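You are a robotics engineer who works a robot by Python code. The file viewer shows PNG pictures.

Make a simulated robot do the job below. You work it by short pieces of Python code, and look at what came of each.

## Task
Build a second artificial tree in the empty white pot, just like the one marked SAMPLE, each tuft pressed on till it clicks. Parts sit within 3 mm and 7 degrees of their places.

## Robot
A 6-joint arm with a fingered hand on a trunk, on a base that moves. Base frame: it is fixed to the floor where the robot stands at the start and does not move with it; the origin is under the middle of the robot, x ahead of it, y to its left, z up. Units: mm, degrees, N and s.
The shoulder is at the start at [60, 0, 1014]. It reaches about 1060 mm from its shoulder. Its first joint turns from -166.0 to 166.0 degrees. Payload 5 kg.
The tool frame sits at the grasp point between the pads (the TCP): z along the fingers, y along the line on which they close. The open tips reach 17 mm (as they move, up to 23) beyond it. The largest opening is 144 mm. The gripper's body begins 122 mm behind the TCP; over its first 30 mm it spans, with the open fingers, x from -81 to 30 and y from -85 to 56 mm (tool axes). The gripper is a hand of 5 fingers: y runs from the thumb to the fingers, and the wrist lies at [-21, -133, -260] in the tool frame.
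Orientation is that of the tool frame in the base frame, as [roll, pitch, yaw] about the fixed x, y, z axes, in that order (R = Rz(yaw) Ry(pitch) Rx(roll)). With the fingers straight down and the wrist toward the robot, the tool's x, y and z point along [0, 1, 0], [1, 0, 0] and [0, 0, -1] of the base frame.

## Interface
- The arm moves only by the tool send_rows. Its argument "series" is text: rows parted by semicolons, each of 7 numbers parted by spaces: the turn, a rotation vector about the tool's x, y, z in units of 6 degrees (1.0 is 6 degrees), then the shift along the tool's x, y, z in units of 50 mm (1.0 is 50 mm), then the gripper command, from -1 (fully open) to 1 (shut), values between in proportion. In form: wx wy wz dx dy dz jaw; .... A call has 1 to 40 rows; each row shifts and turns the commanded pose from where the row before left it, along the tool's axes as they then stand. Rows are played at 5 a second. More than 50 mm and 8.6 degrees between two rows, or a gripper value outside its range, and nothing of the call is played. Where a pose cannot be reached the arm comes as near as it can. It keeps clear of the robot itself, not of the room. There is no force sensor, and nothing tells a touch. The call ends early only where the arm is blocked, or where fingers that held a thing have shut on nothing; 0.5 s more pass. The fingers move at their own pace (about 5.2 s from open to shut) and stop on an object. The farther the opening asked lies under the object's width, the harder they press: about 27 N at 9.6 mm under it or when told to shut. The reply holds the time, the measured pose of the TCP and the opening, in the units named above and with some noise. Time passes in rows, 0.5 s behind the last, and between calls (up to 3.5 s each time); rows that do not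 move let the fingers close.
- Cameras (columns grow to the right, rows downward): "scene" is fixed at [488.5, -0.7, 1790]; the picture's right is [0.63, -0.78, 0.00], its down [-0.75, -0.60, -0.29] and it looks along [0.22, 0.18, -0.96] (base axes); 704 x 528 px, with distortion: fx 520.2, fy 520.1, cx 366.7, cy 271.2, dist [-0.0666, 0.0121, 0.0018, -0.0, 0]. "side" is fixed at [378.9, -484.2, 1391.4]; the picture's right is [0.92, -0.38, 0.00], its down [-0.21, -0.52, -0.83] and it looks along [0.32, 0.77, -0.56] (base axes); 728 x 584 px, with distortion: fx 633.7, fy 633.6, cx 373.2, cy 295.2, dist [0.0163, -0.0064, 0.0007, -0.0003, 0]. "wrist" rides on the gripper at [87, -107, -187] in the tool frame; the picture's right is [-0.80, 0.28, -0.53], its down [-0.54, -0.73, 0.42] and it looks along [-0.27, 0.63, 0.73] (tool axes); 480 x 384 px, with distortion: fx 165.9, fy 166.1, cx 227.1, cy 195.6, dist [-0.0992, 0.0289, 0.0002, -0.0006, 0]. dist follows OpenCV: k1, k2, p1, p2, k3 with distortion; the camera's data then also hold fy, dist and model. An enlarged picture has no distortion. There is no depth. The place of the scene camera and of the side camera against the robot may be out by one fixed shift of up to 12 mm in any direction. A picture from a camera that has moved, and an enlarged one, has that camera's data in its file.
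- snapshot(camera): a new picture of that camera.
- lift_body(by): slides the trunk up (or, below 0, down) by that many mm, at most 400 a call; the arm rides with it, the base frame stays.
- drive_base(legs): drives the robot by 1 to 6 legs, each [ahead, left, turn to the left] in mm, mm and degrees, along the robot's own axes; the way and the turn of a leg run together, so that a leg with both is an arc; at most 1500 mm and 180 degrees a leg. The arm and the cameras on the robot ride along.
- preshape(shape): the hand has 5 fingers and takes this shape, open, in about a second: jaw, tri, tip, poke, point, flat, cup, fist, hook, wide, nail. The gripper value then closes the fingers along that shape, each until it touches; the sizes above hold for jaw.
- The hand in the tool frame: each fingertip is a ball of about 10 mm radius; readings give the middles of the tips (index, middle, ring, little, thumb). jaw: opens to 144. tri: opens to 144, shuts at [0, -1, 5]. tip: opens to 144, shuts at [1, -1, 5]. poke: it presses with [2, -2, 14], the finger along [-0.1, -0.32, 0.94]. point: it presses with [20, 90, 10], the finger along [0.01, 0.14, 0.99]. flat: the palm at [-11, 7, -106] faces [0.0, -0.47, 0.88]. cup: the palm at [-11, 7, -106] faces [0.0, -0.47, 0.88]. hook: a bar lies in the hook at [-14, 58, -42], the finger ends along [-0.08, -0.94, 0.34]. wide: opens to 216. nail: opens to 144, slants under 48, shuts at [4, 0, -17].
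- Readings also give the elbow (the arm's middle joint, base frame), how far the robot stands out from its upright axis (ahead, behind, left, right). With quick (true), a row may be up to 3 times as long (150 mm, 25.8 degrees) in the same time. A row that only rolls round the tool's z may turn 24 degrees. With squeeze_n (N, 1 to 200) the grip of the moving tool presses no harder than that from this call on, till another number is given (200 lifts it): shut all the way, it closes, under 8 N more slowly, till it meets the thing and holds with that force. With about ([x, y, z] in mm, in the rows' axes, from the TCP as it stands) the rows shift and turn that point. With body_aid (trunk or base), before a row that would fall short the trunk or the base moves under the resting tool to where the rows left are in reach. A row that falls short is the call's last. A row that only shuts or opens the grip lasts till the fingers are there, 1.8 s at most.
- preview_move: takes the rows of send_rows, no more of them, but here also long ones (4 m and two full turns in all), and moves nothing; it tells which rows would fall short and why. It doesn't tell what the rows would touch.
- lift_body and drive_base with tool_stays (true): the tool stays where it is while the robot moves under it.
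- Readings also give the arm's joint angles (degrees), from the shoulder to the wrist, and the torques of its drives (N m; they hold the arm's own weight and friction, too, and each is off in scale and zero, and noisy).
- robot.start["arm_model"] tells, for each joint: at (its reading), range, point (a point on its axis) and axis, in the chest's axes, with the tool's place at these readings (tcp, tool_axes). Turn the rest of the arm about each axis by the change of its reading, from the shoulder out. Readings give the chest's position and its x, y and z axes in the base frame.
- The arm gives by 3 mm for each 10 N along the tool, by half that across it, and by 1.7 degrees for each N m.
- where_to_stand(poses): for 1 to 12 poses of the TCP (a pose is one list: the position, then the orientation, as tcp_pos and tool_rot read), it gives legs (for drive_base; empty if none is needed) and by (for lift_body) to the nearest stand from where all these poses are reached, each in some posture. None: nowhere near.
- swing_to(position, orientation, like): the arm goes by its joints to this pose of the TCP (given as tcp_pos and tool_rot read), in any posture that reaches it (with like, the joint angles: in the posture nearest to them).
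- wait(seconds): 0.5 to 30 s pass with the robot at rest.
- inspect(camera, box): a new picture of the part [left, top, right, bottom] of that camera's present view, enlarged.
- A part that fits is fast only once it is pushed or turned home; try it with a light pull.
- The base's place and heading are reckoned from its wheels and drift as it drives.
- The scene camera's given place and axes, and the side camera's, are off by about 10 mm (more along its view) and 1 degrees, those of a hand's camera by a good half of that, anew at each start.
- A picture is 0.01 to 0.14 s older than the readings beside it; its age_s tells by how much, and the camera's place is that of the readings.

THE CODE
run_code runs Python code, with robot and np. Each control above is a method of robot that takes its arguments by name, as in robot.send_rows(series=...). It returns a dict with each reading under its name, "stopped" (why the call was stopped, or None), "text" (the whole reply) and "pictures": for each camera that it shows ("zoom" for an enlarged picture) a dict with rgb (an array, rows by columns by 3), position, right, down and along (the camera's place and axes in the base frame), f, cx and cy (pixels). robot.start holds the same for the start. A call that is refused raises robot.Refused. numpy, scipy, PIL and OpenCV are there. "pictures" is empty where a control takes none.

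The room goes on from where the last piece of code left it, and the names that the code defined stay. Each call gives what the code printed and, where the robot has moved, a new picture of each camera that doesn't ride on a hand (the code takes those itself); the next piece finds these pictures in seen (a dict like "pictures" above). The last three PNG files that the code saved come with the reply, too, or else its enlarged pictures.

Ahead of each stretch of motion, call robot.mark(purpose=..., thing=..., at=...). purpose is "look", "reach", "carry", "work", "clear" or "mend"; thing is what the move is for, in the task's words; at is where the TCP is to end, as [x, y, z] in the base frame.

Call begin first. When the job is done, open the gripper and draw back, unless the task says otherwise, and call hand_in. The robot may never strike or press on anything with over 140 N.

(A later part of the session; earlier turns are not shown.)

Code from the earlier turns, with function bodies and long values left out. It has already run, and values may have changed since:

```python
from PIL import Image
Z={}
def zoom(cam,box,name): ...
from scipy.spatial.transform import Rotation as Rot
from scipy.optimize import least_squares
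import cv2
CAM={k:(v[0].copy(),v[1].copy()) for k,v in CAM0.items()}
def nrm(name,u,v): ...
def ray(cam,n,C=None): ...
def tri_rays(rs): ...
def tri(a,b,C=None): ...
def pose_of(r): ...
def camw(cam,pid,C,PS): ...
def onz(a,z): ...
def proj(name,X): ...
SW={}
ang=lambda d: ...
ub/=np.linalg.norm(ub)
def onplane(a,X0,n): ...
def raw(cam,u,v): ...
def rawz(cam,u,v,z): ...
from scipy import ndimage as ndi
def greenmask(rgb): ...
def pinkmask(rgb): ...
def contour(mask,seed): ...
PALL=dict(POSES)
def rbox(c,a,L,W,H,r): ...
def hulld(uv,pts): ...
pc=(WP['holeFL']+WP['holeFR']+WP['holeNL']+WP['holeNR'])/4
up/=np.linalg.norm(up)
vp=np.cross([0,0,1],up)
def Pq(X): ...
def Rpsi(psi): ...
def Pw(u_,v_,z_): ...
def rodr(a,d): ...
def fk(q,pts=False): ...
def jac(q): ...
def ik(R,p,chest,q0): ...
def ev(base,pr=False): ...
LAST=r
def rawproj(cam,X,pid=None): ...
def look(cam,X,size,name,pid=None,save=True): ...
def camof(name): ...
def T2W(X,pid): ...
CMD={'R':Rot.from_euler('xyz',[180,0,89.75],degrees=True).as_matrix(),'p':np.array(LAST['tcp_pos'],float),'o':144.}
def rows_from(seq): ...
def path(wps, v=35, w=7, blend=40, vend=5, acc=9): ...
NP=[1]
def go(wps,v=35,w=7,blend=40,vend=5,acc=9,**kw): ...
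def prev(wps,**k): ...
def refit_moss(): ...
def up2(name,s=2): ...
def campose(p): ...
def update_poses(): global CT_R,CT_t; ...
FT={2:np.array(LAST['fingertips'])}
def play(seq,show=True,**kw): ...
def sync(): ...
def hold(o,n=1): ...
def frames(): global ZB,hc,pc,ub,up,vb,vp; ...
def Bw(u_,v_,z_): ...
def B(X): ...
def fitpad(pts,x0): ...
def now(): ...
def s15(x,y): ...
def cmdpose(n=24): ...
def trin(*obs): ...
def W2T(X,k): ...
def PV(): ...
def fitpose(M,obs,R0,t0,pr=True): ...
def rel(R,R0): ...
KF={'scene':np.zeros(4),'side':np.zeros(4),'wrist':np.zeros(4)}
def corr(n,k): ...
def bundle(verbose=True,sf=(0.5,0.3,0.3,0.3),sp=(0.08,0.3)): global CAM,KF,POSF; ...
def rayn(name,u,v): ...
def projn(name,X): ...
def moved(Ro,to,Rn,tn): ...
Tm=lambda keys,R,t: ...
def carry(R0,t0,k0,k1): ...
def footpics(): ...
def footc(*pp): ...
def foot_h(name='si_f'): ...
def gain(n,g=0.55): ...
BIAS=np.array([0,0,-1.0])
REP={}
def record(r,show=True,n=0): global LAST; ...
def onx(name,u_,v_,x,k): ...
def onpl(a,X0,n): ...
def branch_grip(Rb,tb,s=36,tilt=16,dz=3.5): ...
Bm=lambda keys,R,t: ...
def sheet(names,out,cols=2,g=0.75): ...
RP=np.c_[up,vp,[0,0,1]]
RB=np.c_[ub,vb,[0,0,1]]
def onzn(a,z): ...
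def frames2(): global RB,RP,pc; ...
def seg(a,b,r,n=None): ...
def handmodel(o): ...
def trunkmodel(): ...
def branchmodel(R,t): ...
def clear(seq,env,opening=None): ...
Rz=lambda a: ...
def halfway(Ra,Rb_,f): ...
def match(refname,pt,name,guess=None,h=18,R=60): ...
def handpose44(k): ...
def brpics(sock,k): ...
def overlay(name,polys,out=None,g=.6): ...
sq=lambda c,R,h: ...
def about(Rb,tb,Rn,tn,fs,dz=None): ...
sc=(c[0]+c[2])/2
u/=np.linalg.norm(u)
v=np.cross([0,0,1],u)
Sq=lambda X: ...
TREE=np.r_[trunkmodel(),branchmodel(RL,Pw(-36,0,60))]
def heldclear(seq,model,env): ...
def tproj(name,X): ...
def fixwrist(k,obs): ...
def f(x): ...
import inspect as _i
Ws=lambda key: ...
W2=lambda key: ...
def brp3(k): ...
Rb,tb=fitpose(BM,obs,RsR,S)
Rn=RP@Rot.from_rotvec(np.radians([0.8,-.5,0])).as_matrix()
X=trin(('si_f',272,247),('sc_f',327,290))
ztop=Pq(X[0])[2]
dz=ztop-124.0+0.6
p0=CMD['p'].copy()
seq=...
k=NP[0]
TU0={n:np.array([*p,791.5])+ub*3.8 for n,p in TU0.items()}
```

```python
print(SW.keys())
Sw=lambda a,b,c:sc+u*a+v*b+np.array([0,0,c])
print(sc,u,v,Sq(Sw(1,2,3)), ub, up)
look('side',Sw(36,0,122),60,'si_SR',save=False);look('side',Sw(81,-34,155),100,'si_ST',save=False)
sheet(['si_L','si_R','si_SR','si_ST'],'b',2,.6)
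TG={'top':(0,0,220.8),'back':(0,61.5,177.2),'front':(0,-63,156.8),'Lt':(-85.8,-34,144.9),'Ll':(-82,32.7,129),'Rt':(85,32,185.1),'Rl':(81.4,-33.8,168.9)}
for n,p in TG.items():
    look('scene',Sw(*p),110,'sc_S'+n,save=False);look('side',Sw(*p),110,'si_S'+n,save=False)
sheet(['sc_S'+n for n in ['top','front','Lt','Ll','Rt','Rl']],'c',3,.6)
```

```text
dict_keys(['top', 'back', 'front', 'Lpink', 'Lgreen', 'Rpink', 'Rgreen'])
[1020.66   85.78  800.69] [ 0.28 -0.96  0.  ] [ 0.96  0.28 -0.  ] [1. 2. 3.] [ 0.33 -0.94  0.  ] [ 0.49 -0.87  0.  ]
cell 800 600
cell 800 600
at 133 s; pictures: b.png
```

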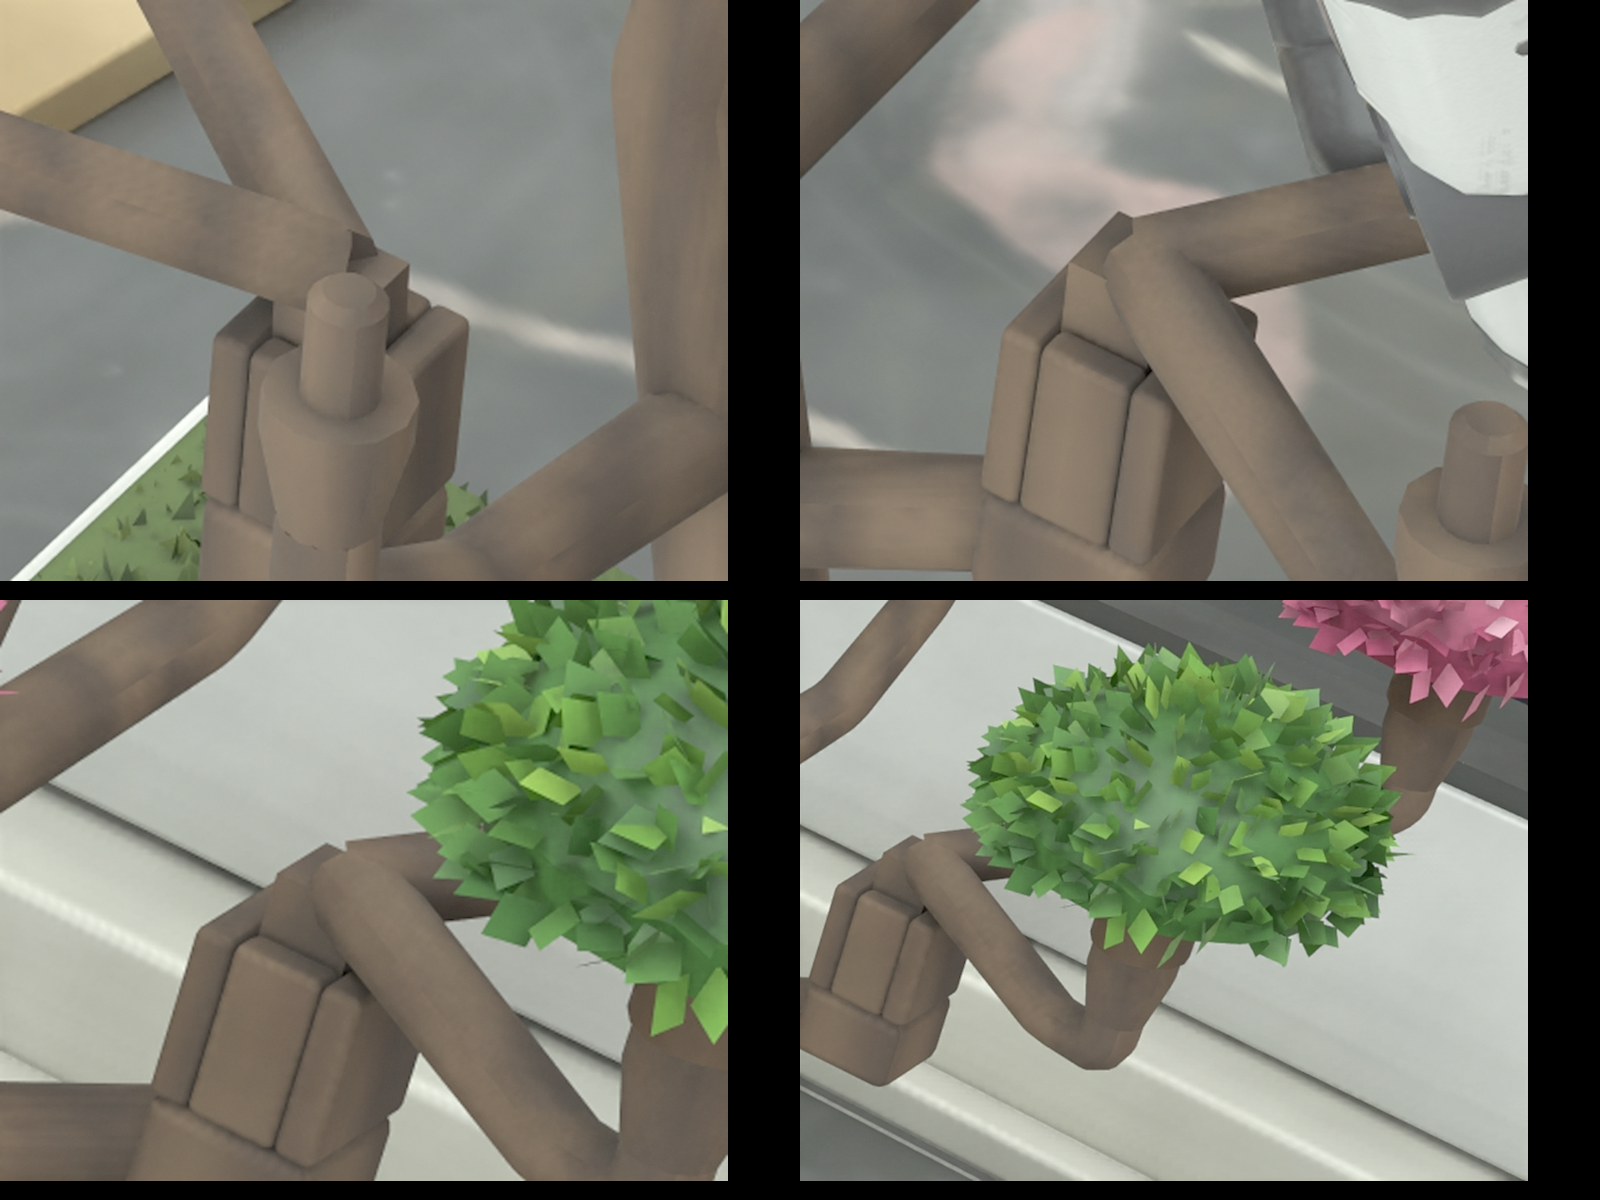

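```python
sheet(['sc_S'+n for n in ['top','front','Lt','Rl']],'d',2,.6)
```

```text
cell 800 600
at 133 s; pictures: d.png
```

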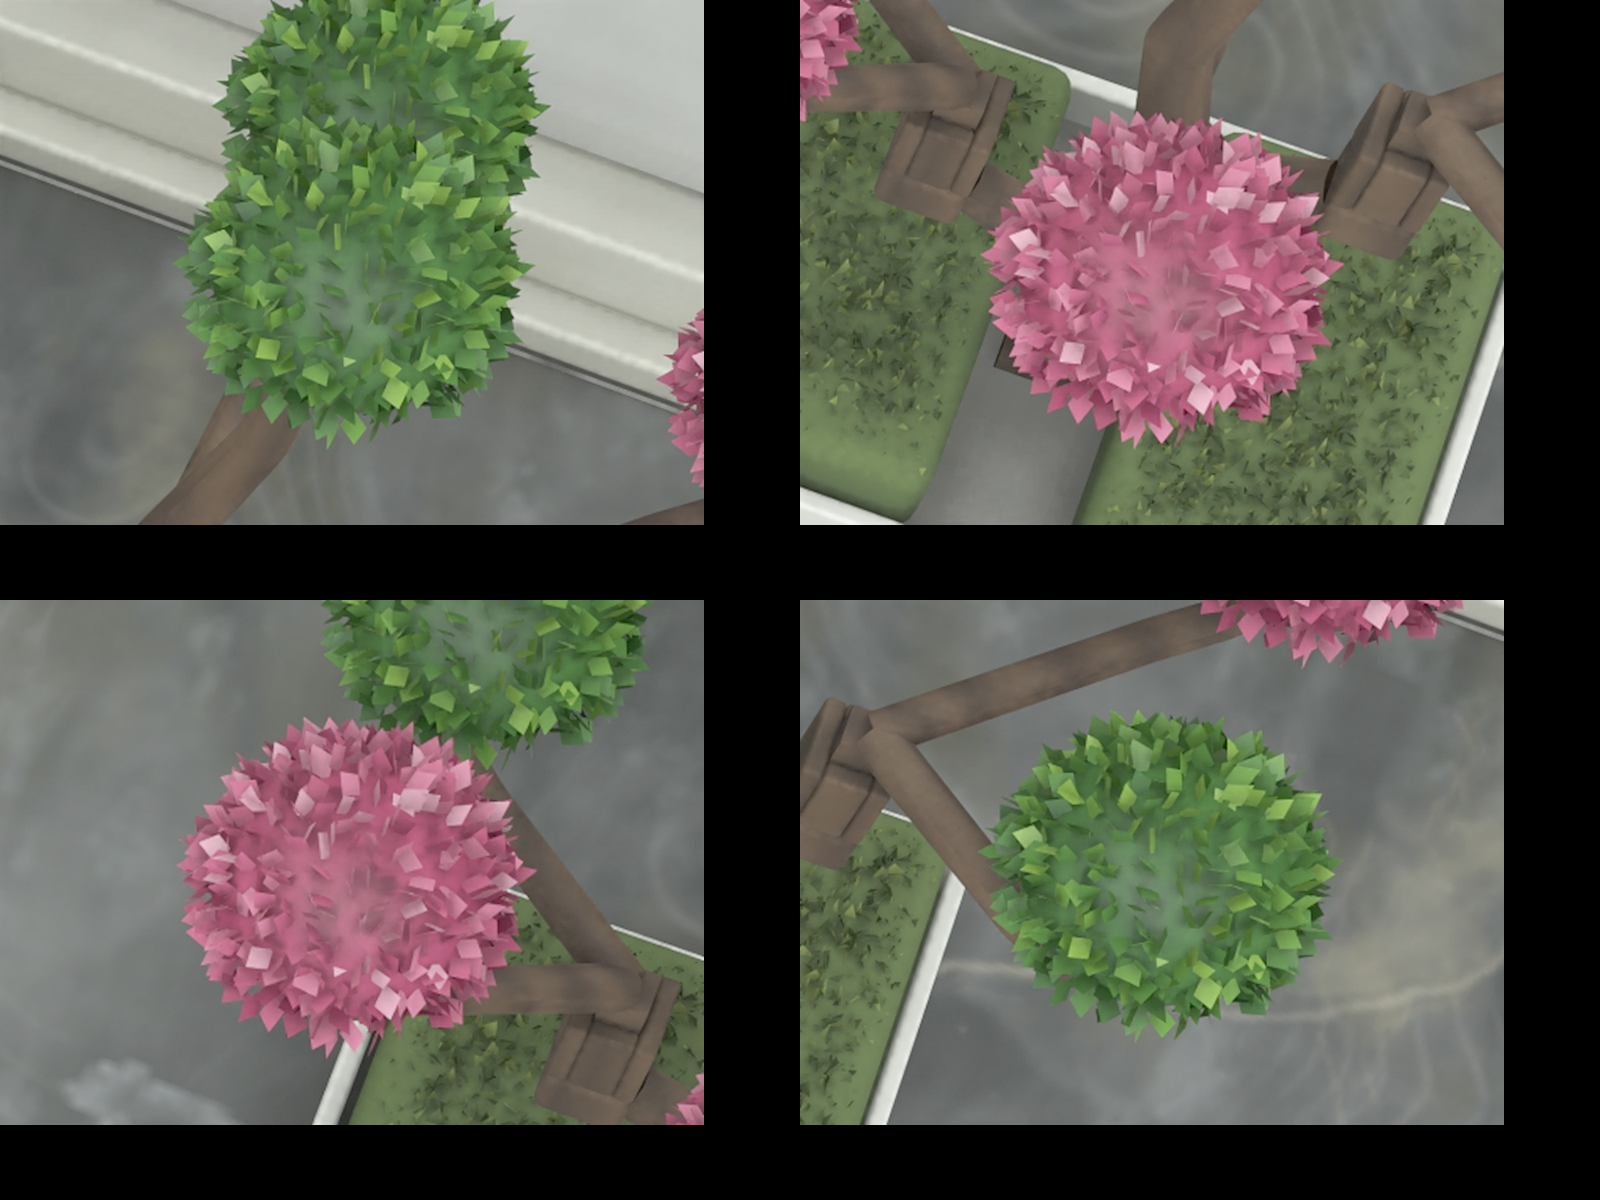

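```python
RS=np.c_[u,v,[0,0,1]]
OBJ={}
for n,p in TU0.items(): OBJ[n]=dict(R=RB.copy(),t=p.copy(),pink=n[0]=='P',im=['sc_'+n,'si_'+n])
for n,p in TG.items(): OBJ['S'+n]=dict(R=RS.copy(),t=Sw(*p),pink=n in('front','Lt','Rt'),im=['sc_S'+n,'si_S'+n])
def camn(name):
    p=Z[name];return camw(camof(name),p.get('pid'),CAM,PV())
def raysn(name,uv):
    p=Z[name];R,t=camn(name);n=(np.asarray(uv,float)-[p['cx'],p['cy']])/p['f'];k=KF[camof(name)]
    m=n+k[2:4]/100;x=m.copy()
    for _ in range(4): x=m*(1+k[0]/100+k[1]/100*(x**2).sum(1,keepdims=True))
    d=np.c_[x,np.ones(len(x))]@R.T;return t,d/np.linalg.norm(d,axis=1,keepdims=True)
def tmask(name,pink):
    a=Z[name]['rgb'].astype(float)+2
    m=((a[...,0]>a[...,1]*1.3)&(a[...,2]>a[...,1]*1.03)) if pink else ((a[...,1]>a[...,0]*1.1)&(a[...,1]>a[...,2]*1.15))
    return ndi.binary_fill_holes(ndi.binary_closing(m,iterations=1))
def elld(o,d,R,t,a,b):
    s=np.array([1/a,1/a,1/b]);oo=(R.T@(o-t))*s;dd=(d@R)*s;dd/=np.linalg.norm(dd,axis=1,keepdims=True);q=oo-(dd@oo)[:,None]*dd;r=np.linalg.norm(q,axis=1)
    return (r-1)/np.linalg.norm(q/r[:,None]*s,axis=1)
def outline(name,ob,others):
    m=tmask(name,ob['pink']);e=m&~ndi.binary_erosion(m,border_value=1);uv=np.argwhere(e)[:,::-1].astype(float);o,d=raysn(name,uv)
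    ok=np.abs(elld(o,d,ob['R'],ob['t'],25.7,17.5))<6
    for q in others: ok&=elld(o,d,q['R'],q['t'],25.7,17.5)>4
    return o,d[ok]
for it in range(3):
    OL={n:[outline(i,ob,[q for m,q in OBJ.items() if m!=n]) for i in ob['im']] for n,ob in OBJ.items()}
    names=list(OBJ)
    def f(x): return np.concatenate([elld(o,d[::3],OBJ[n]['R'],OBJ[n]['t']+x[2+3*i:5+3*i],x[0],x[1]) for i,n in enumerate(names) for o,d in OL[n]])
    s=least_squares(f,np.r_[25.7,17.5,np.zeros(42)],loss='soft_l1',f_scale=1.5)
    for i,n in enumerate(names): OBJ[n]['t']=OBJ[n]['t']+s.x[2+3*i:5+3*i]
    print(s.x[:2],s.fun.std())
for n in names: print(n,OBJ[n]['t'],Sq(OBJ[n]['t']) if n[0]=='S' else B(OBJ[n]['t']),[len(d) for o,d in OL[n]])
```

```text
[26.71 17.25] 1.2157295744450383
[26.71 17.25] 1.2059755650955004
[26.71 17.26] 1.2081945672664123
P1 [631.63 519.84 791.65] [  19.73 -113.28   24.09] [1614, 1251]
P2 [673.39 395.14 791.46] [ 151.22 -114.8    23.9 ] [1578, 1374]
P3 [567.52 498.19 791.52] [  19.11 -180.94   23.96] [1609, 1268]
G1 [652.43 457.45 791.65] [  85.48 -114.12   24.09] [1625, 1073]
G2 [588.24 435.92 791.49] [  84.73 -181.83   23.93] [1601, 1046]
G3 [609.19 373.54 791.45] [ 150.53 -182.53   23.89] [1558, 1189]
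G4 [630.04 311.37 791.09] [ 216.1  -183.26   23.53] [1548, 1445]
Stop [1019.17   85.65 1022.06] [ -0.3   -1.47 221.38] [1011, 973]
Sback [1079.23  103.53  978.  ] [ -0.68  61.2  177.31] [914, 932]
Sfront [960.58  67.98 957.59] [  0.3  -62.66 156.9 ] [1534, 1228]
SLt [959.49 157.47 952.19] [-85.92 -38.7  151.5 ] [1352, 0]
SLl [1027.94  173.6   930.29] [-82.29  31.53 129.6 ] [1274, 836]
SRt [1075.13   13.13  986.36] [ 84.98  32.   185.68] [1528, 1013]
SRl [1011.35   -2.18  970.27] [ 81.85 -33.52 169.58] [1499, 1501]
at 133 s; pictures: none, as the robot has not moved
```

```python
import time
for n in TU0: OBJ[n]['R']=Rot.from_euler('z',-0.65,degrees=True).as_matrix()@RB
OBJ['SLt']['t']=Sw(-85.8,-34,145.3);OBJ['SLt']['im']=['sc_SLt']
GR={}
def gray(name):
    p=Z[name]
    if 'g' not in p:
        a=(p['rgb'].astype(np.float32)/255)**.6;p['g']=cv2.GaussianBlur(a[...,1]*.7+a[...,0]*.3,(0,0),0.9)
    return p['g']
GG=np.stack(np.meshgrid(np.arange(-7,8),np.arange(-7,8)),-1).reshape(-1,2)*0.4
def samp(name,X):
    sh=X.shape[:-1];uv=projn(name,X.reshape(-1,3)).astype(np.float32)
    return ndi.map_coordinates(gray(name),[uv[:,1],uv[:,0]],order=1,mode='nearest').reshape(sh)
def nz(A): A=A-A.mean(-1,keepdims=True);return A/(np.linalg.norm(A,axis=-1,keepdims=True)+1e-6)
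def vdir(name,R,t): d=R.T@(camn(name)[1]-t);return d/np.linalg.norm(d)
def basis(n): a=np.cross(n,[.3,.2,1.]);a/=np.linalg.norm(a);return a,np.cross(n,a)
VIEWS=[(i,n) for n,ob in OBJ.items() for i in ob['im']]
VD={i:vdir(i,OBJ[n]['R'],OBJ[n]['t']) for i,n in VIEWS}
for i,n in VIEWS: print(i,np.degrees([np.arctan2(VD[i][1],VD[i][0]),np.arcsin(VD[i][2])]).round(),end='; ')
def pnormal(X,vd):
    n=X/np.array([24,24,15.5])**2;n/=np.linalg.norm(n);n=n+vd*.8;return n/np.linalg.norm(n)
def sweep(ref,n):
    ob=OBJ[n];g=gray(ref);pts=cv2.goodFeaturesToTrack(g,400,0.02,14,blockSize=9)[:,0];o,d=raysn(ref,pts);d=d[elld(o,d,ob['R'],ob['t'],24,15.5)<-.5][:90]
    o=ob['R'].T@(o-ob['t']);d=d@ob['R'];s=1/np.array([24,24,15.5]);out=[]
    nb=[(i,m) for i,m in VIEWS if i!=ref and VD[i]@VD[ref]>np.cos(np.radians(36))]
    for dd in d:
        A=(dd*s)@(dd*s);Bq=(dd*s)@(o*s);C=(o*s)@(o*s)-1;l=(-Bq-np.sqrt(Bq*Bq-A*C))/A
        X0=o+dd*l;a,b=basis(pnormal(X0,VD[ref]));P=GG[:,:1]*a+GG[:,1:]*b;ds=np.arange(-7,6,.25);X=X0+ds[:,None,None]*dd+P
        T=nz(samp(ref,(X0+P)@ob['R'].T+ob['t']));sc_=np.array([nz(samp(i,X@OBJ[m]['R'].T+OBJ[m]['t']))@T for i,m in nb])
        w=np.array([min(1,np.degrees(np.arccos(min(1,VD[i]@VD[ref])))/20)**2 for i,m in nb]);tot=(np.maximum(sc_,.2)*w[:,None]).sum(0)/w.sum();j=tot.argmax()
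        if 0<j<len(ds)-1: out.append((X0+ds[j]*dd,tot[j],ref))
    return out
t0=time.time();PTS=[]
for ref,n in[('sc_G4','G4'),('sc_SRl','SRl'),('si_G4','G4'),('si_SRl','SRl'),('si_SRt','SRt')]:
    o_=sweep(ref,n);print(ref,len(o_),np.percentile([a[1] for a in o_],[25,50,75,90]));PTS+=o_
print(time.time()-t0)
```

```text
sc_P1 [-34.  62.]; si_P1 [-33.  31.]; sc_P2 [-44.  67.]; si_P2 [-37.  33.]; sc_P3 [-28.  64.]; si_P3 [-29.  31.]; sc_G1 [-39.  65.]; si_G1 [-35.  32.]; sc_G2 [-32.  67.]; si_G2 [-31.  33.]; sc_G3 [-37.  69.]; si_G3 [-34.  35.]; sc_G4 [-44.  72.]; si_G4 [-36.  36.]; sc_Stop [-98.  55.]; si_Stop [-65.  24.]; sc_Sback [-97.  54.]; si_Sback [-67.  25.]; sc_Sfront [-99.  61.]; si_Sfront [-63.  29.]; sc_SLt [-89.  60.]; sc_SLl [-89.  57.]; si_SLl [-61.  27.]; sc_SRt [-106.   54.]; si_SRt [-71.  26.]; sc_SRl [-108.   58.]; si_SRl [-69.  29.]; sc_G4 89 [0.47 0.56 0.63 0.7 ]
sc_SRl 88 [0.52 0.61 0.7  0.79]
si_G4 88 [0.38 0.48 0.59 0.66]
si_SRl 84 [0.34 0.39 0.52 0.62]
si_SRt 73 [0.29 0.35 0.42 0.5 ]
7.81834864616394
at 133 s; pictures: none, as the robot has not moved
```

```python
from scipy.sparse import lil_matrix
OWN={i:n for i,n in VIEWS}
def track(X,ref,name,R,t,rad=6,step=.4,Rr=None,tr=None):
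    if Rr is None: Rr,tr=OBJ[OWN[ref]]['R'],OBJ[OWN[ref]]['t']
    a,b=basis(pnormal(X,(vdir(ref,Rr,tr)+vdir(name,R,t))/2))
    T=samp(ref,(X+GG[:,:1]*a+GG[:,1:]*b)@Rr.T+tr).reshape(15,15).astype(np.float32)
    g=np.arange(-7-rad,8+rad)*step;G=np.stack(np.meshgrid(g,g),-1);I=samp(name,(X+G[...,:1]*a+G[...,1:]*b)@R.T+t).astype(np.float32)
    M=cv2.matchTemplate(I,T,cv2.TM_CCOEFF_NORMED);j,i=np.unravel_index(M.argmax(),M.shape)
    if not(0<i<2*rad and 0<j<2*rad): return None,0
    sub=lambda a,b,c:0.5*(a-c)/(a-2*b+c);dx=(i-rad+sub(*M[j,i-1:i+2]))*step;dy=(j-rad+sub(*M[j-1:j+2,i]))*step
    return projn(name,R@(X+dx*a+dy*b)+t)[0],M.max()
def ba(PTS,thr=.72):
    O=[];keep=[]
    for X,s_,ref in PTS:
        ob=[]
        for i,m in VIEWS:
            if VD[i]@VD[ref]>np.cos(np.radians(42)):
                uv,c=track(X,ref,i,OBJ[m]['R'],OBJ[m]['t'],4)
                if c>thr: ob.append((i,m,uv))
        if len(ob)>3 and min(VD[i]@VD[ref] for i,m,uv in ob)<np.cos(np.radians(20)):
            O+=[(len(keep),names.index(m),*[x.reshape(3) for x in raysn(i,[uv])]) for i,m,uv in ob];keep.append((X,s_,ref))
    pi=np.array([o[0] for o in O]);oi=np.array([o[1] for o in O]);oo=np.array([o[2] for o in O]);dd=np.array([o[3] for o in O])
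    X0=np.array([k_[0] for k_ in keep]);Rs=np.array([OBJ[n]['R'] for n in names]);ts=np.array([OBJ[n]['t'] for n in names]);N=len(keep)
    def f(x):
        X=X0+x[:3*N].reshape(-1,3);T=ts+x[3*N:].reshape(-1,3)
        return np.r_[np.cross(np.einsum('nij,nj->ni',Rs[oi],X[pi])+T[oi]-oo,dd).ravel(),x[3*N:]*.1]
    Sp=lil_matrix((3*len(O)+42,3*N+42),dtype=int)
    for r_,(p_,o_) in enumerate(zip(pi,oi)): Sp[3*r_:3*r_+3,3*p_:3*p_+3]=1;Sp[3*r_:3*r_+3,3*N+3*o_:3*N+3*o_+3]=1
    for j in range(42): Sp[3*len(O)+j,3*N+j]=1
    s=least_squares(f,np.zeros(3*N+42),jac_sparsity=Sp,loss='soft_l1',f_scale=.15,max_nfev=40)
    e=np.linalg.norm(s.fun[:-42].reshape(-1,3),axis=1);print(N,len(O),np.percentile(e,[50,90]),np.abs(s.x[3*N:]).max())
    for j,n in enumerate(names): OBJ[n]['t']=ts[j]+s.x[3*N+3*j:3*N+3*j+3]
    return [(X0[j]+s.x[3*j:3*j+3],keep[j][1],keep[j][2]) for j in range(N) if np.percentile(e[pi==j],80)<.3]
t0=time.time();MP=ba([p for p in PTS if p[1]>.55])
PTS=[]
for ref in['sc_G4','sc_SRl','sc_Sfront','sc_P3','si_G4','si_P2','si_SRl','si_SRt','si_Sfront']:
    o_=sweep(ref,OWN[ref]);print(ref,len(o_),np.percentile([a[1] for a in o_],[25,50,75,90]));PTS+=o_
MP=ba([p for p in PTS if p[1]>.55]);print(len(MP),time.time()-t0)
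for n in names: print(n,OBJ[n]['t'],Sq(OBJ[n]['t']) if n[0]=='S' else B(OBJ[n]['t']))
from collections import Counter;print(Counter(p[2] for p in MP))
```

```text
133 1832 [0.12 0.33] 1.2482882295028328
sc_G4 89 [0.53 0.64 0.74 0.79]
sc_SRl 90 [0.55 0.64 0.74 0.81]
sc_Sfront 90 [0.58 0.67 0.75 0.83]
sc_P3 90 [0.44 0.54 0.67 0.72]
si_G4 88 [0.48 0.58 0.7  0.77]
si_P2 89 [0.43 0.56 0.68 0.76]
si_SRl 89 [0.37 0.46 0.59 0.7 ]
si_SRt 71 [0.37 0.45 0.57 0.63]
si_Sfront 87 [0.41 0.54 0.64 0.71]
336 4468 [0.1 0.3] 0.7586000074574795
295 21.107545614242554
P1 [631.25 520.59 791.42] [  18.89 -113.39   23.87]
P2 [673.13 395.49 791.65] [ 150.81 -114.93   24.09]
P3 [566.86 498.94 791.69] [  18.19 -181.31   24.13]
G1 [652.24 458.05 791.58] [  84.85 -114.11   24.02]
G2 [587.76 436.44 791.73] [  84.08 -182.1    24.18]
G3 [608.75 374.01 791.68] [ 149.94 -182.8    24.12]
G4 [629.74 311.57 791.58] [ 215.81 -183.48   24.02]
Stop [1020.13   85.4  1021.63] [  0.22  -0.61 220.95]
Sback [1079.49  103.18  977.56] [ -0.27  61.36 176.88]
Sfront [960.84  67.58 957.73] [  0.76 -62.53 157.05]
SLt [964.1  158.31 945.5 ] [-85.45 -34.05 144.81]
SLl [1028.28  173.24  929.74] [-81.85  31.75 129.06]
SRt [1076.33   12.54  985.76] [ 85.87  32.99 185.07]
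SRl [1011.95   -2.56  970.02] [ 82.39 -33.04 169.33]
Counter({'sc_G4': 45, 'sc_Sfront': 45, 'si_G4': 39, 'sc_SRl': 38, 'si_P2': 37, 'sc_P3': 30, 'si_Sfront': 29, 'si_SRl': 18, 'si_SRt': 14})
at 133 s; pictures: none, as the robot has not moved
```

```python
def circ(R,t,r,z,n=40): a=np.linspace(0,2*np.pi,n,endpoint=False);return np.c_[r*np.cos(a),r*np.sin(a),np.full(n,z)]@R.T+t
def ov(name,polys,g=.5):
    a=(255*(Z[name]['rgb']/255.)**g).astype(np.uint8).copy()
    for Pp,c in polys:
        for q in projn(name,Pp): cv2.circle(a,tuple(int(x) for x in np.round(q*16)),20,c,-1,cv2.LINE_AA,4)
    return a
def tile(ims,out,cols=2):
    H=max(a.shape[0] for a in ims);W=max(a.shape[1] for a in ims);H=(H+99)//100*100;W=(W+99)//100*100;rows=(len(ims)+cols-1)//cols;S_=np.zeros((H*rows,W*cols,3),np.uint8)
    for i,a in enumerate(ims): S_[i//cols*H:i//cols*H+a.shape[0],i%cols*W:i%cols*W+a.shape[1]]=a
    Image.fromarray(S_).save(out+'.png')
ims=[]
for n in['P3','G1','SRl','SRt']:
    ob=OBJ[n];look('side',ob['t']+[0,0,-20],50,'si_c'+n,save=False);ims.append(ov('si_c'+n,[(circ(ob['R'],ob['t'],7,-24),(0,255,255)),(circ(ob['R'],ob['t'],4.4,-34,20),(255,255,0))]))
tile(ims,'a')
```

```text
at 133 s; pictures: a.png
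```

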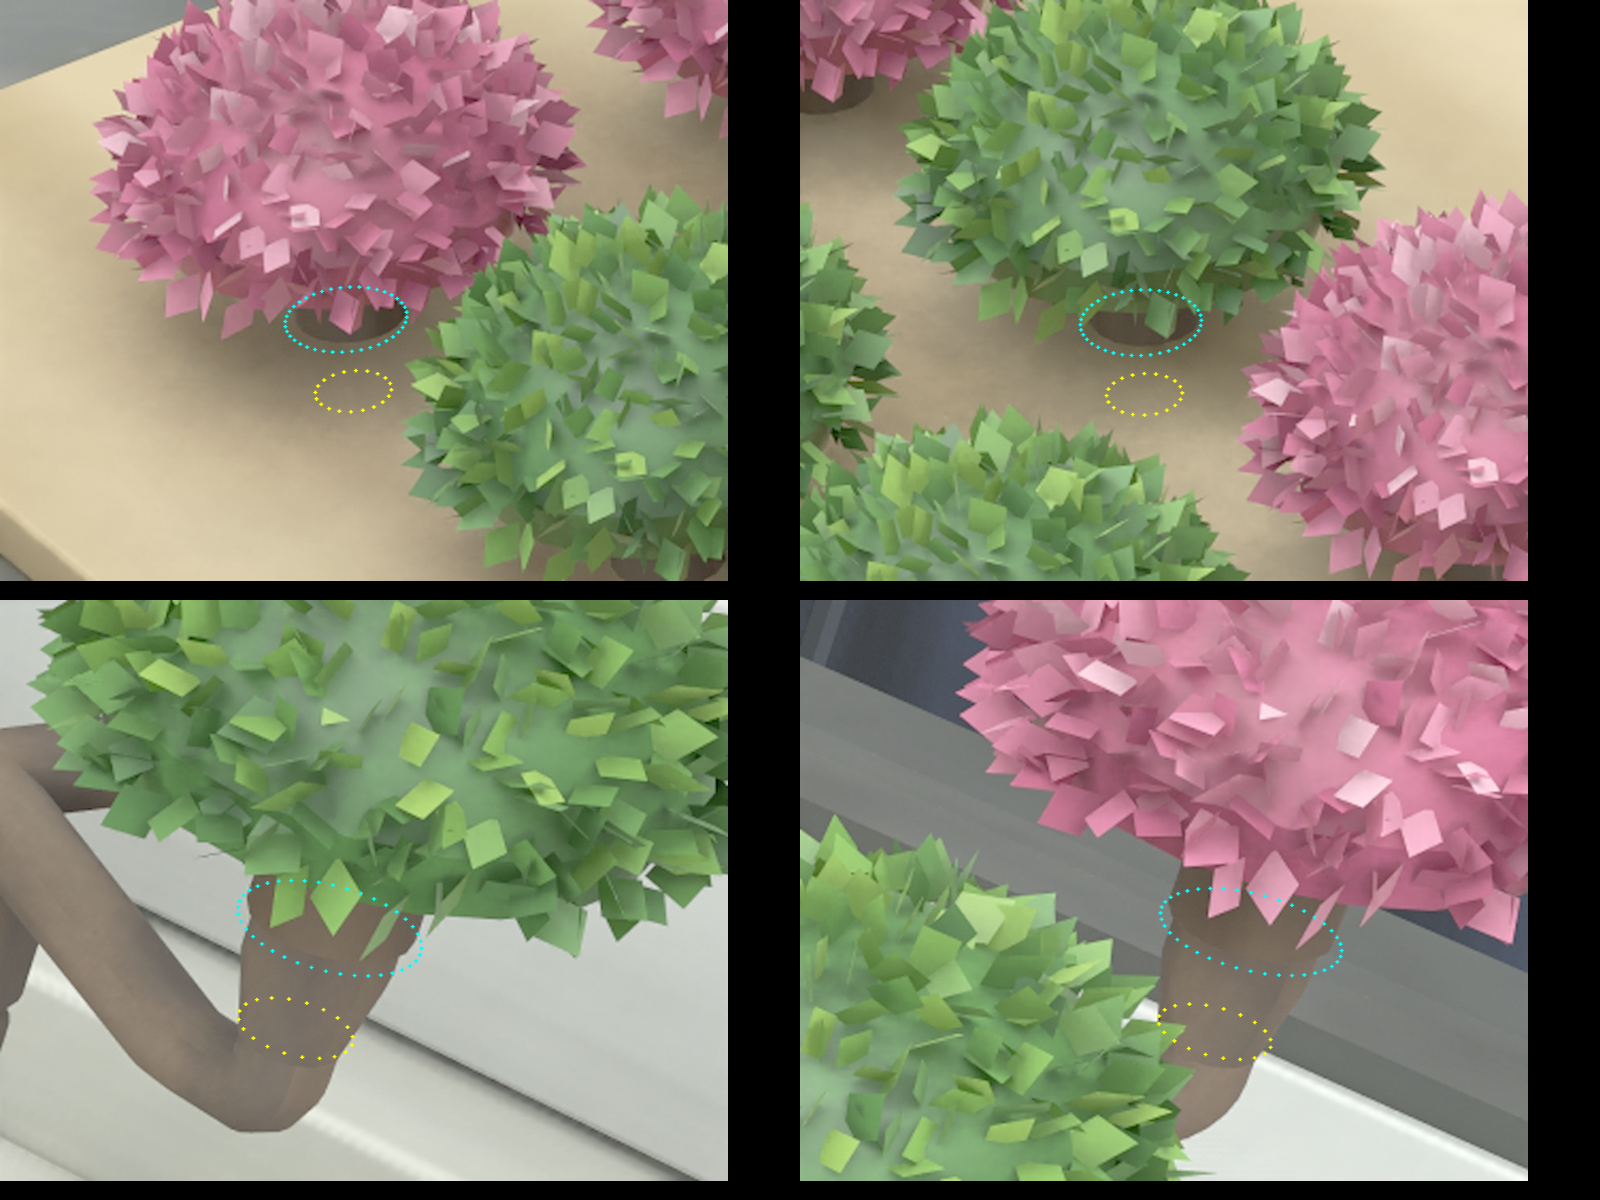

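```python
HOLE=np.array([0,0,-23.2])
def tuftmodel(t):
    a=np.linspace(0,2*np.pi,12,endpoint=False);return np.r_[np.c_[12*np.cos(a),12*np.sin(a),np.zeros(12),np.full(12,12)],[[0,0,0,16]]]+np.r_[t,0]
print(len(TREE),len(trunkmodel()),len(branchmodel(RP,pc)))
TREE2=np.r_[TREE,branchmodel(RP,Pw(36,0,100))]
order=['Ll','Lt','front','Rl','back','Rt','top'];env=TREE2.copy();psis=list(range(-70,121,10));print('     ',psis)
for n in order:
    c=Pw(*TG[n]);e=env[np.linalg.norm(env[:,:2]-c[:2],axis=1)>8]
    print(n,[min(x[0] for x in clear([(Rpsi(ps),c+[0,0,5+h],58) for h in(0,15,30,50)],e)) for ps in psis]);env=np.r_[env,tuftmodel(c)]
print(LAST['text'])
```

```text
141 100 41
      [-70, -60, -50, -40, -30, -20, -10, 0, 10, 20, 30, 40, 50, 60, 70, 80, 90, 100, 110, 120]
Ll [15, 17, 19, 16, 11, 5, 5, 12, 15, 12, 12, 15, 20, 23, 25, 28, 24, 21, 20, 22]
Lt [26, 21, 20, 19, 12, 6, 2, -1, -2, -1, 0, -2, -2, 0, 5, 10, 17, 24, 30, 34]
front [18, 21, 26, 31, 26, 19, 10, 2, -5, -5, 0, -6, -5, 2, -4, -3, 1, 0, 1, 2]
Rl [22, 17, 14, 14, 15, 18, 16, 12, 11, 14, 13, 11, 12, 16, 21, 21, 22, 18, 14, 13]
back [21, 21, 21, 25, 30, 29, 22, 16, 9, 3, 0, 1, 6, 13, 20, 28, 36, 38, 36, 36]
Rt [17, 20, 24, 29, 22, 16, 10, 5, 1, -1, -1, 0, 4, 9, 15, 15, 15, 18, 15, 15]
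top [30, 29, 29, 31, 29, 26, 23, 22, 21, 21, 22, 21, 21, 21, 23, 26, 30, 34, 36, 33]
time: 132.6
tcp_pos: [753.0, -48.8, 942.7]
tool_rot: [179.2, 17.7, 151.4]
opening: 5.4
shape: tri
fingertips: [[11.6, 9.5, 6.2], [-12.2, 10.2, 5.0], [-35.4, -5.1, -93.6], [-52.2, -8.6, -100.3], [0.1, -14.8, 3.1]]
joint angles: [29.8, 16.2, 0.0, 84.5, 18.3, 81.5, -132.9]
joint torques: [-1.38, -25.11, 0.63, -13.69, 2.47, 0.76, 0.04]
elbow: [281.3, 64.3, 1235.9]
joints allow a turn about the tool's z of: [60.0, -40.0]
trunk travel left (down, up): [-314.0, 276.0]
robot x, y, heading: [99.4, 132.2, -0.2]
stands out: [709.0, 319.0, 319.0, 334.0]
chest position: [103.0, 132.5, 905.4]
chest axes: [[1.0, -0.0036, -0.001], [0.0036, 1.0, 0.0002], [0.001, -0.0002, 1.0]]
at 133 s; pictures: none, as the robot has not moved
```

```python
ch=np.array([102,133,904.]);q=np.array([29.8,16.2,84.5,18.3,81.5,-132.9]);Q={}
for kk in range(64,8,-1):
    if kk in PALL and kk in REP:
        q,e=ik(PALL[kk][0],PALL[kk][1],ch,q);Q[kk]=q.copy()
for kk in sorted(Q):
    if kk-1 in Q:
        e=REP[kk][1]-(PALL[kk][1]-BIAS);w_=Rot.from_matrix(REP[kk][0]@PALL[kk][0].T).as_rotvec();dq=np.degrees(np.linalg.solve(jac(Q[kk]),np.r_[e,w_]))
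        print(kk,'mv',(PALL[kk][1]-PALL[kk-1][1]).round(1),'dQ',(Q[kk]-Q[kk-1]).round(1),'err',e.round(1),'eq',dq.round(2), 'meas',(POSF[kk][1]-PALL[kk][1]+BIAS).round(1) if kk in POSF else '')
```

```text
41 mv [0. 0. 0.] dQ [0. 0. 0. 0. 0. 0.] err [-0.4  1.6 -0.8] eq [-0.26 -0.27  0.39 -0.   -0.5   0.44] meas 
42 mv [ 125.6  281.7 -236.8] dQ [-35.4  18.5   9.4   3.2 -64.2  41.8] err [-0.1  1.  -2.5] eq [ 0.02  0.24 -0.01  0.64 -0.1  -0.47] meas 
43 mv [0. 0. 2.] dQ [ 0.  -0.1 -0.1 -0.2  0.3  0.1] err [-0.8 -0.4 -1.7] eq [ 0.08  0.09  0.04  0.27  0.15 -0.23] meas 
44 mv [-168.6 -357.5  119.6] dQ [ 19.4   0.5 -17.9 -94.5 115.  109.5] err [ 0.8  1.4 -2.5] eq [-0.1   0.41 -0.19 -0.08  0.2  -0.22] meas [ 0.2  0.5 -1.6]
45 mv [  0.6  -0.4 -14.2] dQ [ 0.3 -0.   1.8  4.1 -4.6  3.1] err [1.8 0.1 1.1] eq [-0.    0.33 -0.64 -0.47  0.57 -0.63] meas [-0.1 -0.3  1.1]
46 mv [-0.7  2.6  2. ] dQ [-0.2 -0.1 -0.1 -0.4  0.6 -0.3] err [ 1.2  0.1 -0.5] eq [ 0.04  0.34 -0.41 -0.21  0.34 -0.4 ] meas [ 0.1 -0.9  0.1]
47 mv [-0.2  2.4  0.7] dQ [-0.2 -0.  -0.  -0.2  0.3 -0.1] err [ 0.1  0.2 -1.3] eq [ 0.06  0.18 -0.07  0.1   0.03 -0.12] meas [-0.9 -0.1 -0.7]
48 mv [ 0.8 -3.6  1.4] dQ [ 2.8 -0.4 -0.8  5.  -1.5 -1.6] err [ 0.3  1.  -1.6] eq [ 0.03  0.17 -0.05  0.26  0.01  0.1 ] meas [-0.8  0.5 -0.8]
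49 mv [ 0.3 -0.4 -4. ] dQ [ 0.   0.1  0.4  0.7 -0.9  0.9] err [ 0.1  0.9 -1.6] eq [ 0.05  0.16 -0.02  0.27  0.    0.05] meas [-1.  -0.  -0.9]
50 mv [  0.2  -0.1 -12.8] dQ [-0.8  0.   2.   1.3 -3.5  3.2] err [ 2.4  1.3 -1.6] eq [-0.05  0.63 -0.69 -0.17  0.52 -0.27] meas [ 0.9  0.8 -1.2]
51 mv [0. 0. 0.] dQ [0. 0. 0. 0. 0. 0.] err [ 2.1  1.3 -1.4] eq [-0.03  0.59 -0.64 -0.14  0.51 -0.31] meas 
52 mv [138.7 442.  -92.9] dQ [ -30.     1.3   12.5   71.4 -106.5  -96.1] err [-0.9  2.2 -0.9] eq [-0.28  0.04  0.1  -0.51 -0.29  0.8 ] meas 
53 mv [-1.1 -1.4  0.4] dQ [ 0.1 -0.3  0.4  0.1 -0.1 -0.1] err [-1.6  2.4 -0.9] eq [-0.33 -0.05  0.25 -0.53 -0.4   0.94] meas 
54 mv [  3.3 -33.1  64.5] dQ [ 3.4 -4.9 -2.3  2.3  8.9 -9.7] err [-0.3 -0.4  0.3] eq [-0.09  0.06 -0.22 -0.7   0.4   0.47] meas 
55 mv [ -3.3  30.7 -65.7] dQ [-3.4  4.7  2.6 -3.4 -9.2 11.4] err [-0.4  0.1  0.9] eq [-0.1   0.08 -0.38 -0.71  0.71  0.27] meas 
56 mv [ 0.  0. -1.] dQ [ 0.   0.1  0.1  0.  -0.1  0. ] err [-0.8  0.6  1.1] eq [-0.1  -0.01 -0.23 -0.39  0.52  0.1 ] meas [-0.3  0.8 -0.1]
57 mv [2.1 0.8 6. ] dQ [  2.    0.   -0.7  12.6   1.7 -15.7] err [-1.7  0.4  0.3] eq [-0.17 -0.12  0.04 -0.74  0.24  0.69] meas [-1.2  1.4 -0.6]
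58 mv [ 1.5 -0.6 13.8] dQ [ 0.6  0.7 -3.8 -1.9  6.1 -0.1] err [-1.6  1.2 -0.7] eq [-0.16  0.13 -0.23 -0.4   0.51  0.02] meas [-0.4  0.7 -0.8]
59 mv [ -47.6 -530.6  138.8] dQ [ 55.3  -9.   -6.8   5.3  52.8 -77.4] err [-0.7  1.1  1.6] eq [-0.2  -0.24  0.03 -0.32 -0.06  0.53] meas [ 0.9  1.4 -1.5]
60 mv [ 1.5 -0.3 -6.9] dQ [-0.5  0.3  0.2 -0.7 -0.8  0.1] err [-0.1  1.8  1.1] eq [-0.25 -0.34  0.27 -0.06 -0.41  0.55] meas [0.4 0.5 0.4]
61 mv [-0.8  0.3 -5.5] dQ [ 0.  -0.1  0.9  0.5 -0.8 -0.2] err [-1.  -1.3  1.3] eq [ 0.08 -0.28  0.19 -0.06 -0.24  0.3 ] meas [-0.2 -0.8  0. ]
62 mv [0.2 0.8 4.4] dQ [ 1.6 -3.7  6.2  7.8 -6.  -2.4] err [ 1.4 -1.7  1.3] eq [ 0.03  0.34 -0.67 -0.33  0.36 -0.04] meas [ 2.2 -1.  -0.6]
63 mv [-0.8  0.7 -4. ] dQ [-0.6  0.6 -0.8 -1.9  0.5  1.3] err [-1.4  0.2 -0.7] eq [ 0.06 -0.09  0.19 -0.06  0.16 -0.27] meas 
64 mv [  1.7  -2.5 -12.6] dQ [ 0.1  0.7  0.9  0.9 -1.3 -0.7] err [-0.5 -0.5  0.5] eq [ 0.04  0.08 -0.22 -0.27  0.35 -0.04] meas
at 133 s; pictures: none, as the robot has not moved
```

```python
for kk in sorted(FT):
    if kk>=38: print(kk,FT[kk][[0,1,4]].round(1).tolist())
for o in (40,46,52,64):
    r=robot.preview_move(series='0 0 0 0 0 0 %.4f'%(1-o/72));key=[k_ for k_ in r if k_.startswith('fingertips')][0];print(o,key,((np.array(r[key])-CMD['p'])@CMD['R'])[[0,1,4]].round(1).tolist())
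p0=CMD['p']+[0,0,-1.5]
print([c[0] for c in clear([(CMD['R'],p0+[0,0,h],24) for h in range(0,90,8)],TREE2)])
print([c[0] for c in clear([(CMD['R'],p0-CMD['R'][:,2]*h,24) for h in range(0,90,8)],TREE2)])
```

```text
38 [[2.7, 13.1, 6.4], [-11.6, -2.9, -83.8], [1.5, -11.8, 4.2]]
39 [[2.5, 6.8, 3.7], [-11.6, -2.9, -83.8], [3.2, -6.2, 1.9]]
40 [[-0.2, 40.3, 6.1], [-12.0, -5.5, -66.5], [-0.6, -40.8, 4.6]]
41 [[12.0, 81.6, 4.4], [-12.8, 78.0, 6.3], [0.6, -81.6, 3.4]]
42 [[11.8, 22.4, 6.1], [-11.7, 23.4, 4.9], [0.4, -24.5, 5.2]]
43 [[12.3, 12.2, 5.4], [-12.8, 13.0, 4.9], [0.5, -12.7, 4.4]]
44 [[12.3, 12.2, 5.4], [-11.7, 12.1, 5.0], [0.5, -12.7, 4.4]]
45 [[12.3, 12.2, 5.4], [-11.7, 12.1, 5.0], [1.6, -12.5, 5.1]]
46 [[12.3, 12.2, 5.4], [-11.7, 12.1, 5.0], [1.6, -12.5, 5.1]]
47 [[12.3, 12.2, 5.4], [-11.7, 12.1, 5.0], [1.6, -12.5, 5.1]]
48 [[12.9, 11.2, 6.2], [-11.7, 12.1, 5.0], [1.2, -12.3, 4.3]]
49 [[12.9, 11.2, 6.2], [-11.7, 12.1, 5.0], [1.2, -12.3, 4.3]]
50 [[11.5, 12.0, 6.1], [-11.7, 12.1, 5.0], [1.2, -12.3, 4.3]]
51 [[11.2, 22.8, 5.6], [-12.4, 22.1, 6.1], [0.2, -22.0, 5.0]]
52 [[12.7, 23.3, 5.7], [-11.7, 22.3, 6.5], [0.7, -23.9, 4.9]]
53 [[12.9, 11.3, 6.2], [-12.4, 11.0, 5.2], [0.3, -13.3, 3.8]]
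54 [[11.7, 4.9, 4.5], [-12.8, 3.8, 4.8], [0.1, -6.8, 3.1]]
55 [[12.4, 23.1, 5.9], [-12.2, 23.7, 5.0], [-0.3, -24.3, 3.9]]
56 [[12.9, 11.6, 6.3], [-11.7, 10.2, 5.3], [-0.4, -14.3, 3.7]]
57 [[12.9, 11.6, 6.3], [-11.7, 10.2, 5.3], [-0.4, -14.3, 3.7]]
58 [[11.6, 9.5, 6.2], [-11.7, 10.2, 5.3], [-1.2, -14.6, 4.6]]
59 [[11.6, 9.5, 6.2], [-11.7, 10.2, 5.3], [0.1, -14.8, 3.7]]
60 [[11.6, 9.5, 6.2], [-11.7, 10.2, 5.3], [0.1, -14.8, 3.7]]
61 [[11.6, 9.5, 6.2], [-12.1, 10.9, 5.8], [-1.2, -13.9, 3.8]]
62 [[11.6, 9.5, 6.2], [-12.9, 11.3, 6.2], [-1.2, -13.9, 3.8]]
63 [[11.6, 9.5, 6.2], [-12.2, 10.2, 5.0], [0.1, -14.8, 3.1]]
64 [[11.6, 9.5, 6.2], [-12.2, 10.2, 5.0], [0.1, -14.8, 3.1]]
40 fingertips at the last pose, as now bent (base frame) [[11.9, 9.9, 5.9], [-12.6, 9.9, 4.3], [-0.1, -15.1, 2.0]]
46 fingertips at the last pose, as now bent (base frame) [[11.9, 9.9, 5.9], [-12.6, 9.9, 4.3], [-0.1, -15.1, 2.0]]
52 fingertips at the last pose, as now bent (base frame) [[11.9, 9.9, 5.9], [-12.6, 9.9, 4.3], [-0.1, -15.1, 2.0]]
64 fingertips at the last pose, as now bent (base frame) [[11.9, 9.9, 5.9], [-12.6, 9.9, 4.3], [-0.1, -15.1, 2.0]]
[5, 6, 10, 12, 14, 16, 20, 25, 31, 37, 40, 42]
[5, 7, 11, 16, 19, 18, 17, 17, 16, 16, 15, 15]
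at 133 s; pictures: scene, side
```

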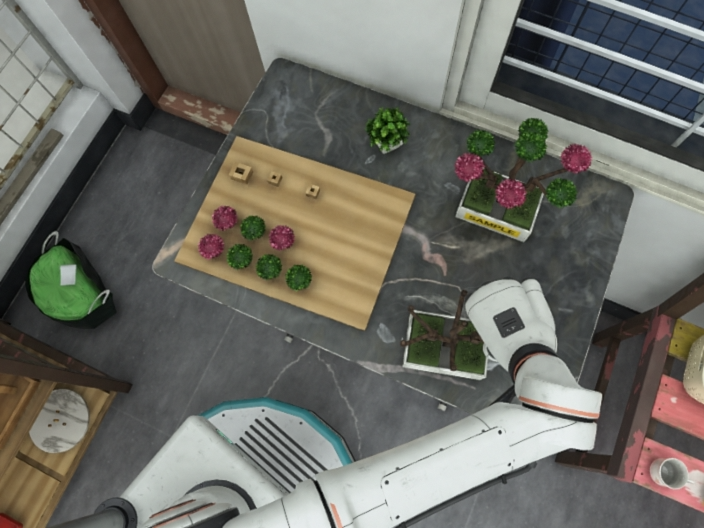

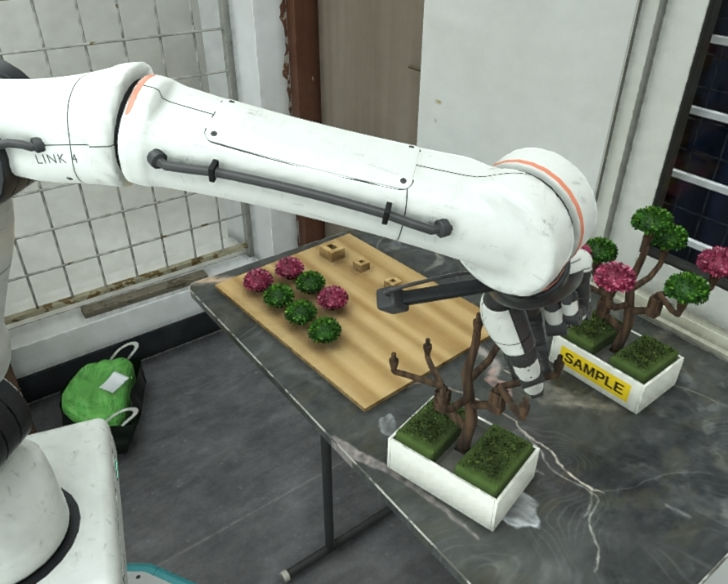

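```python
GT=np.array([0,1.0,5.0])
def grasp_pose(n,psi): R=Rpsi(psi);return R,OBJ[n]['t']-R@GT-BIAS
LEFT=set(TU0)
def benv(n): return np.concatenate([tuftmodel(OBJ[m]['t']) for m in LEFT if m!=n]+[np.array([[0,0,0,1.]])])
print([(ps,clear([(*grasp_pose('G4',ps),62)],benv('G4'))[0][0]) for ps in(40,45,50,55,60)])
robot.mark(purpose='work',thing='right branch home in its socket',at=list(CMD['p']+[0,0,-1.8]))
play([(CMD['R'],CMD['p']+[0,0,-1.8],0)])
robot.mark(purpose='clear',thing='right branch',at=list(CMD['p']+[0,0,100]))
play(hold(24))
look('side',Pw(36,0,122),60,'si_R');gain('si_R',.6)
Rg,pg=grasp_pose('G4',47);p0=CMD['p'].copy()
seq=path([(p0+[-4,3,50],None,24),(p0+[-8,10,125],None,30),(pg*[1,1,0]+[20,-120,1055],halfway(CMD['R'],Rg,.8),62),(pg+[0,0,110],Rg,62),(pg,Rg,62)],blend=60)
print([c[0] for c in clear(seq,TREE2)],[c[0] for c in clear(seq,benv('G4'))][-6:])
print(robot.preview_move(series=rows_from(seq))['text'][:300])
```

```text
[(40, 17), (45, 14), (50, 10), (55, 7), (60, 3)]
pose 65 t 133.2 rows 1 cmd [753.57 -48.39 940.3 ] err [0.4  0.28 0.12] rot err [-0.01  0.11  0.06] open 5.5 tq [-1.52, -24.6, 0.45, -13.0, 2.42, 0.79, 0.0]
pose 66 t 134.7 rows 1 cmd [753.57 -48.39 940.3 ] err [ 0.3   0.44 -0.38] rot err [-0.01  0.11  0.07] open 25.0 tq [-1.32, -24.56, 0.62, -14.2, 2.54, 0.78, 0.0]
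[7, 16, 29, 35, 43, 53, 38, 43, 65, 94, 121, 129, 137, 144, 153, 164, 168, 171, 171, 162, 153, 147, 144] [95, 64, 36, 19, 13, 12]
every row is in reach
fingertips at the last pose, as now bent (base frame): [[635.0, 335.0, 792.0], [653.0, 319.0, 792.0], [649.0, 280.0, 880.0], [660.0, 267.0, 888.0], [613.0, 294.0, 794.0]]
at 135 s; pictures: scene, side, si_R.png
```

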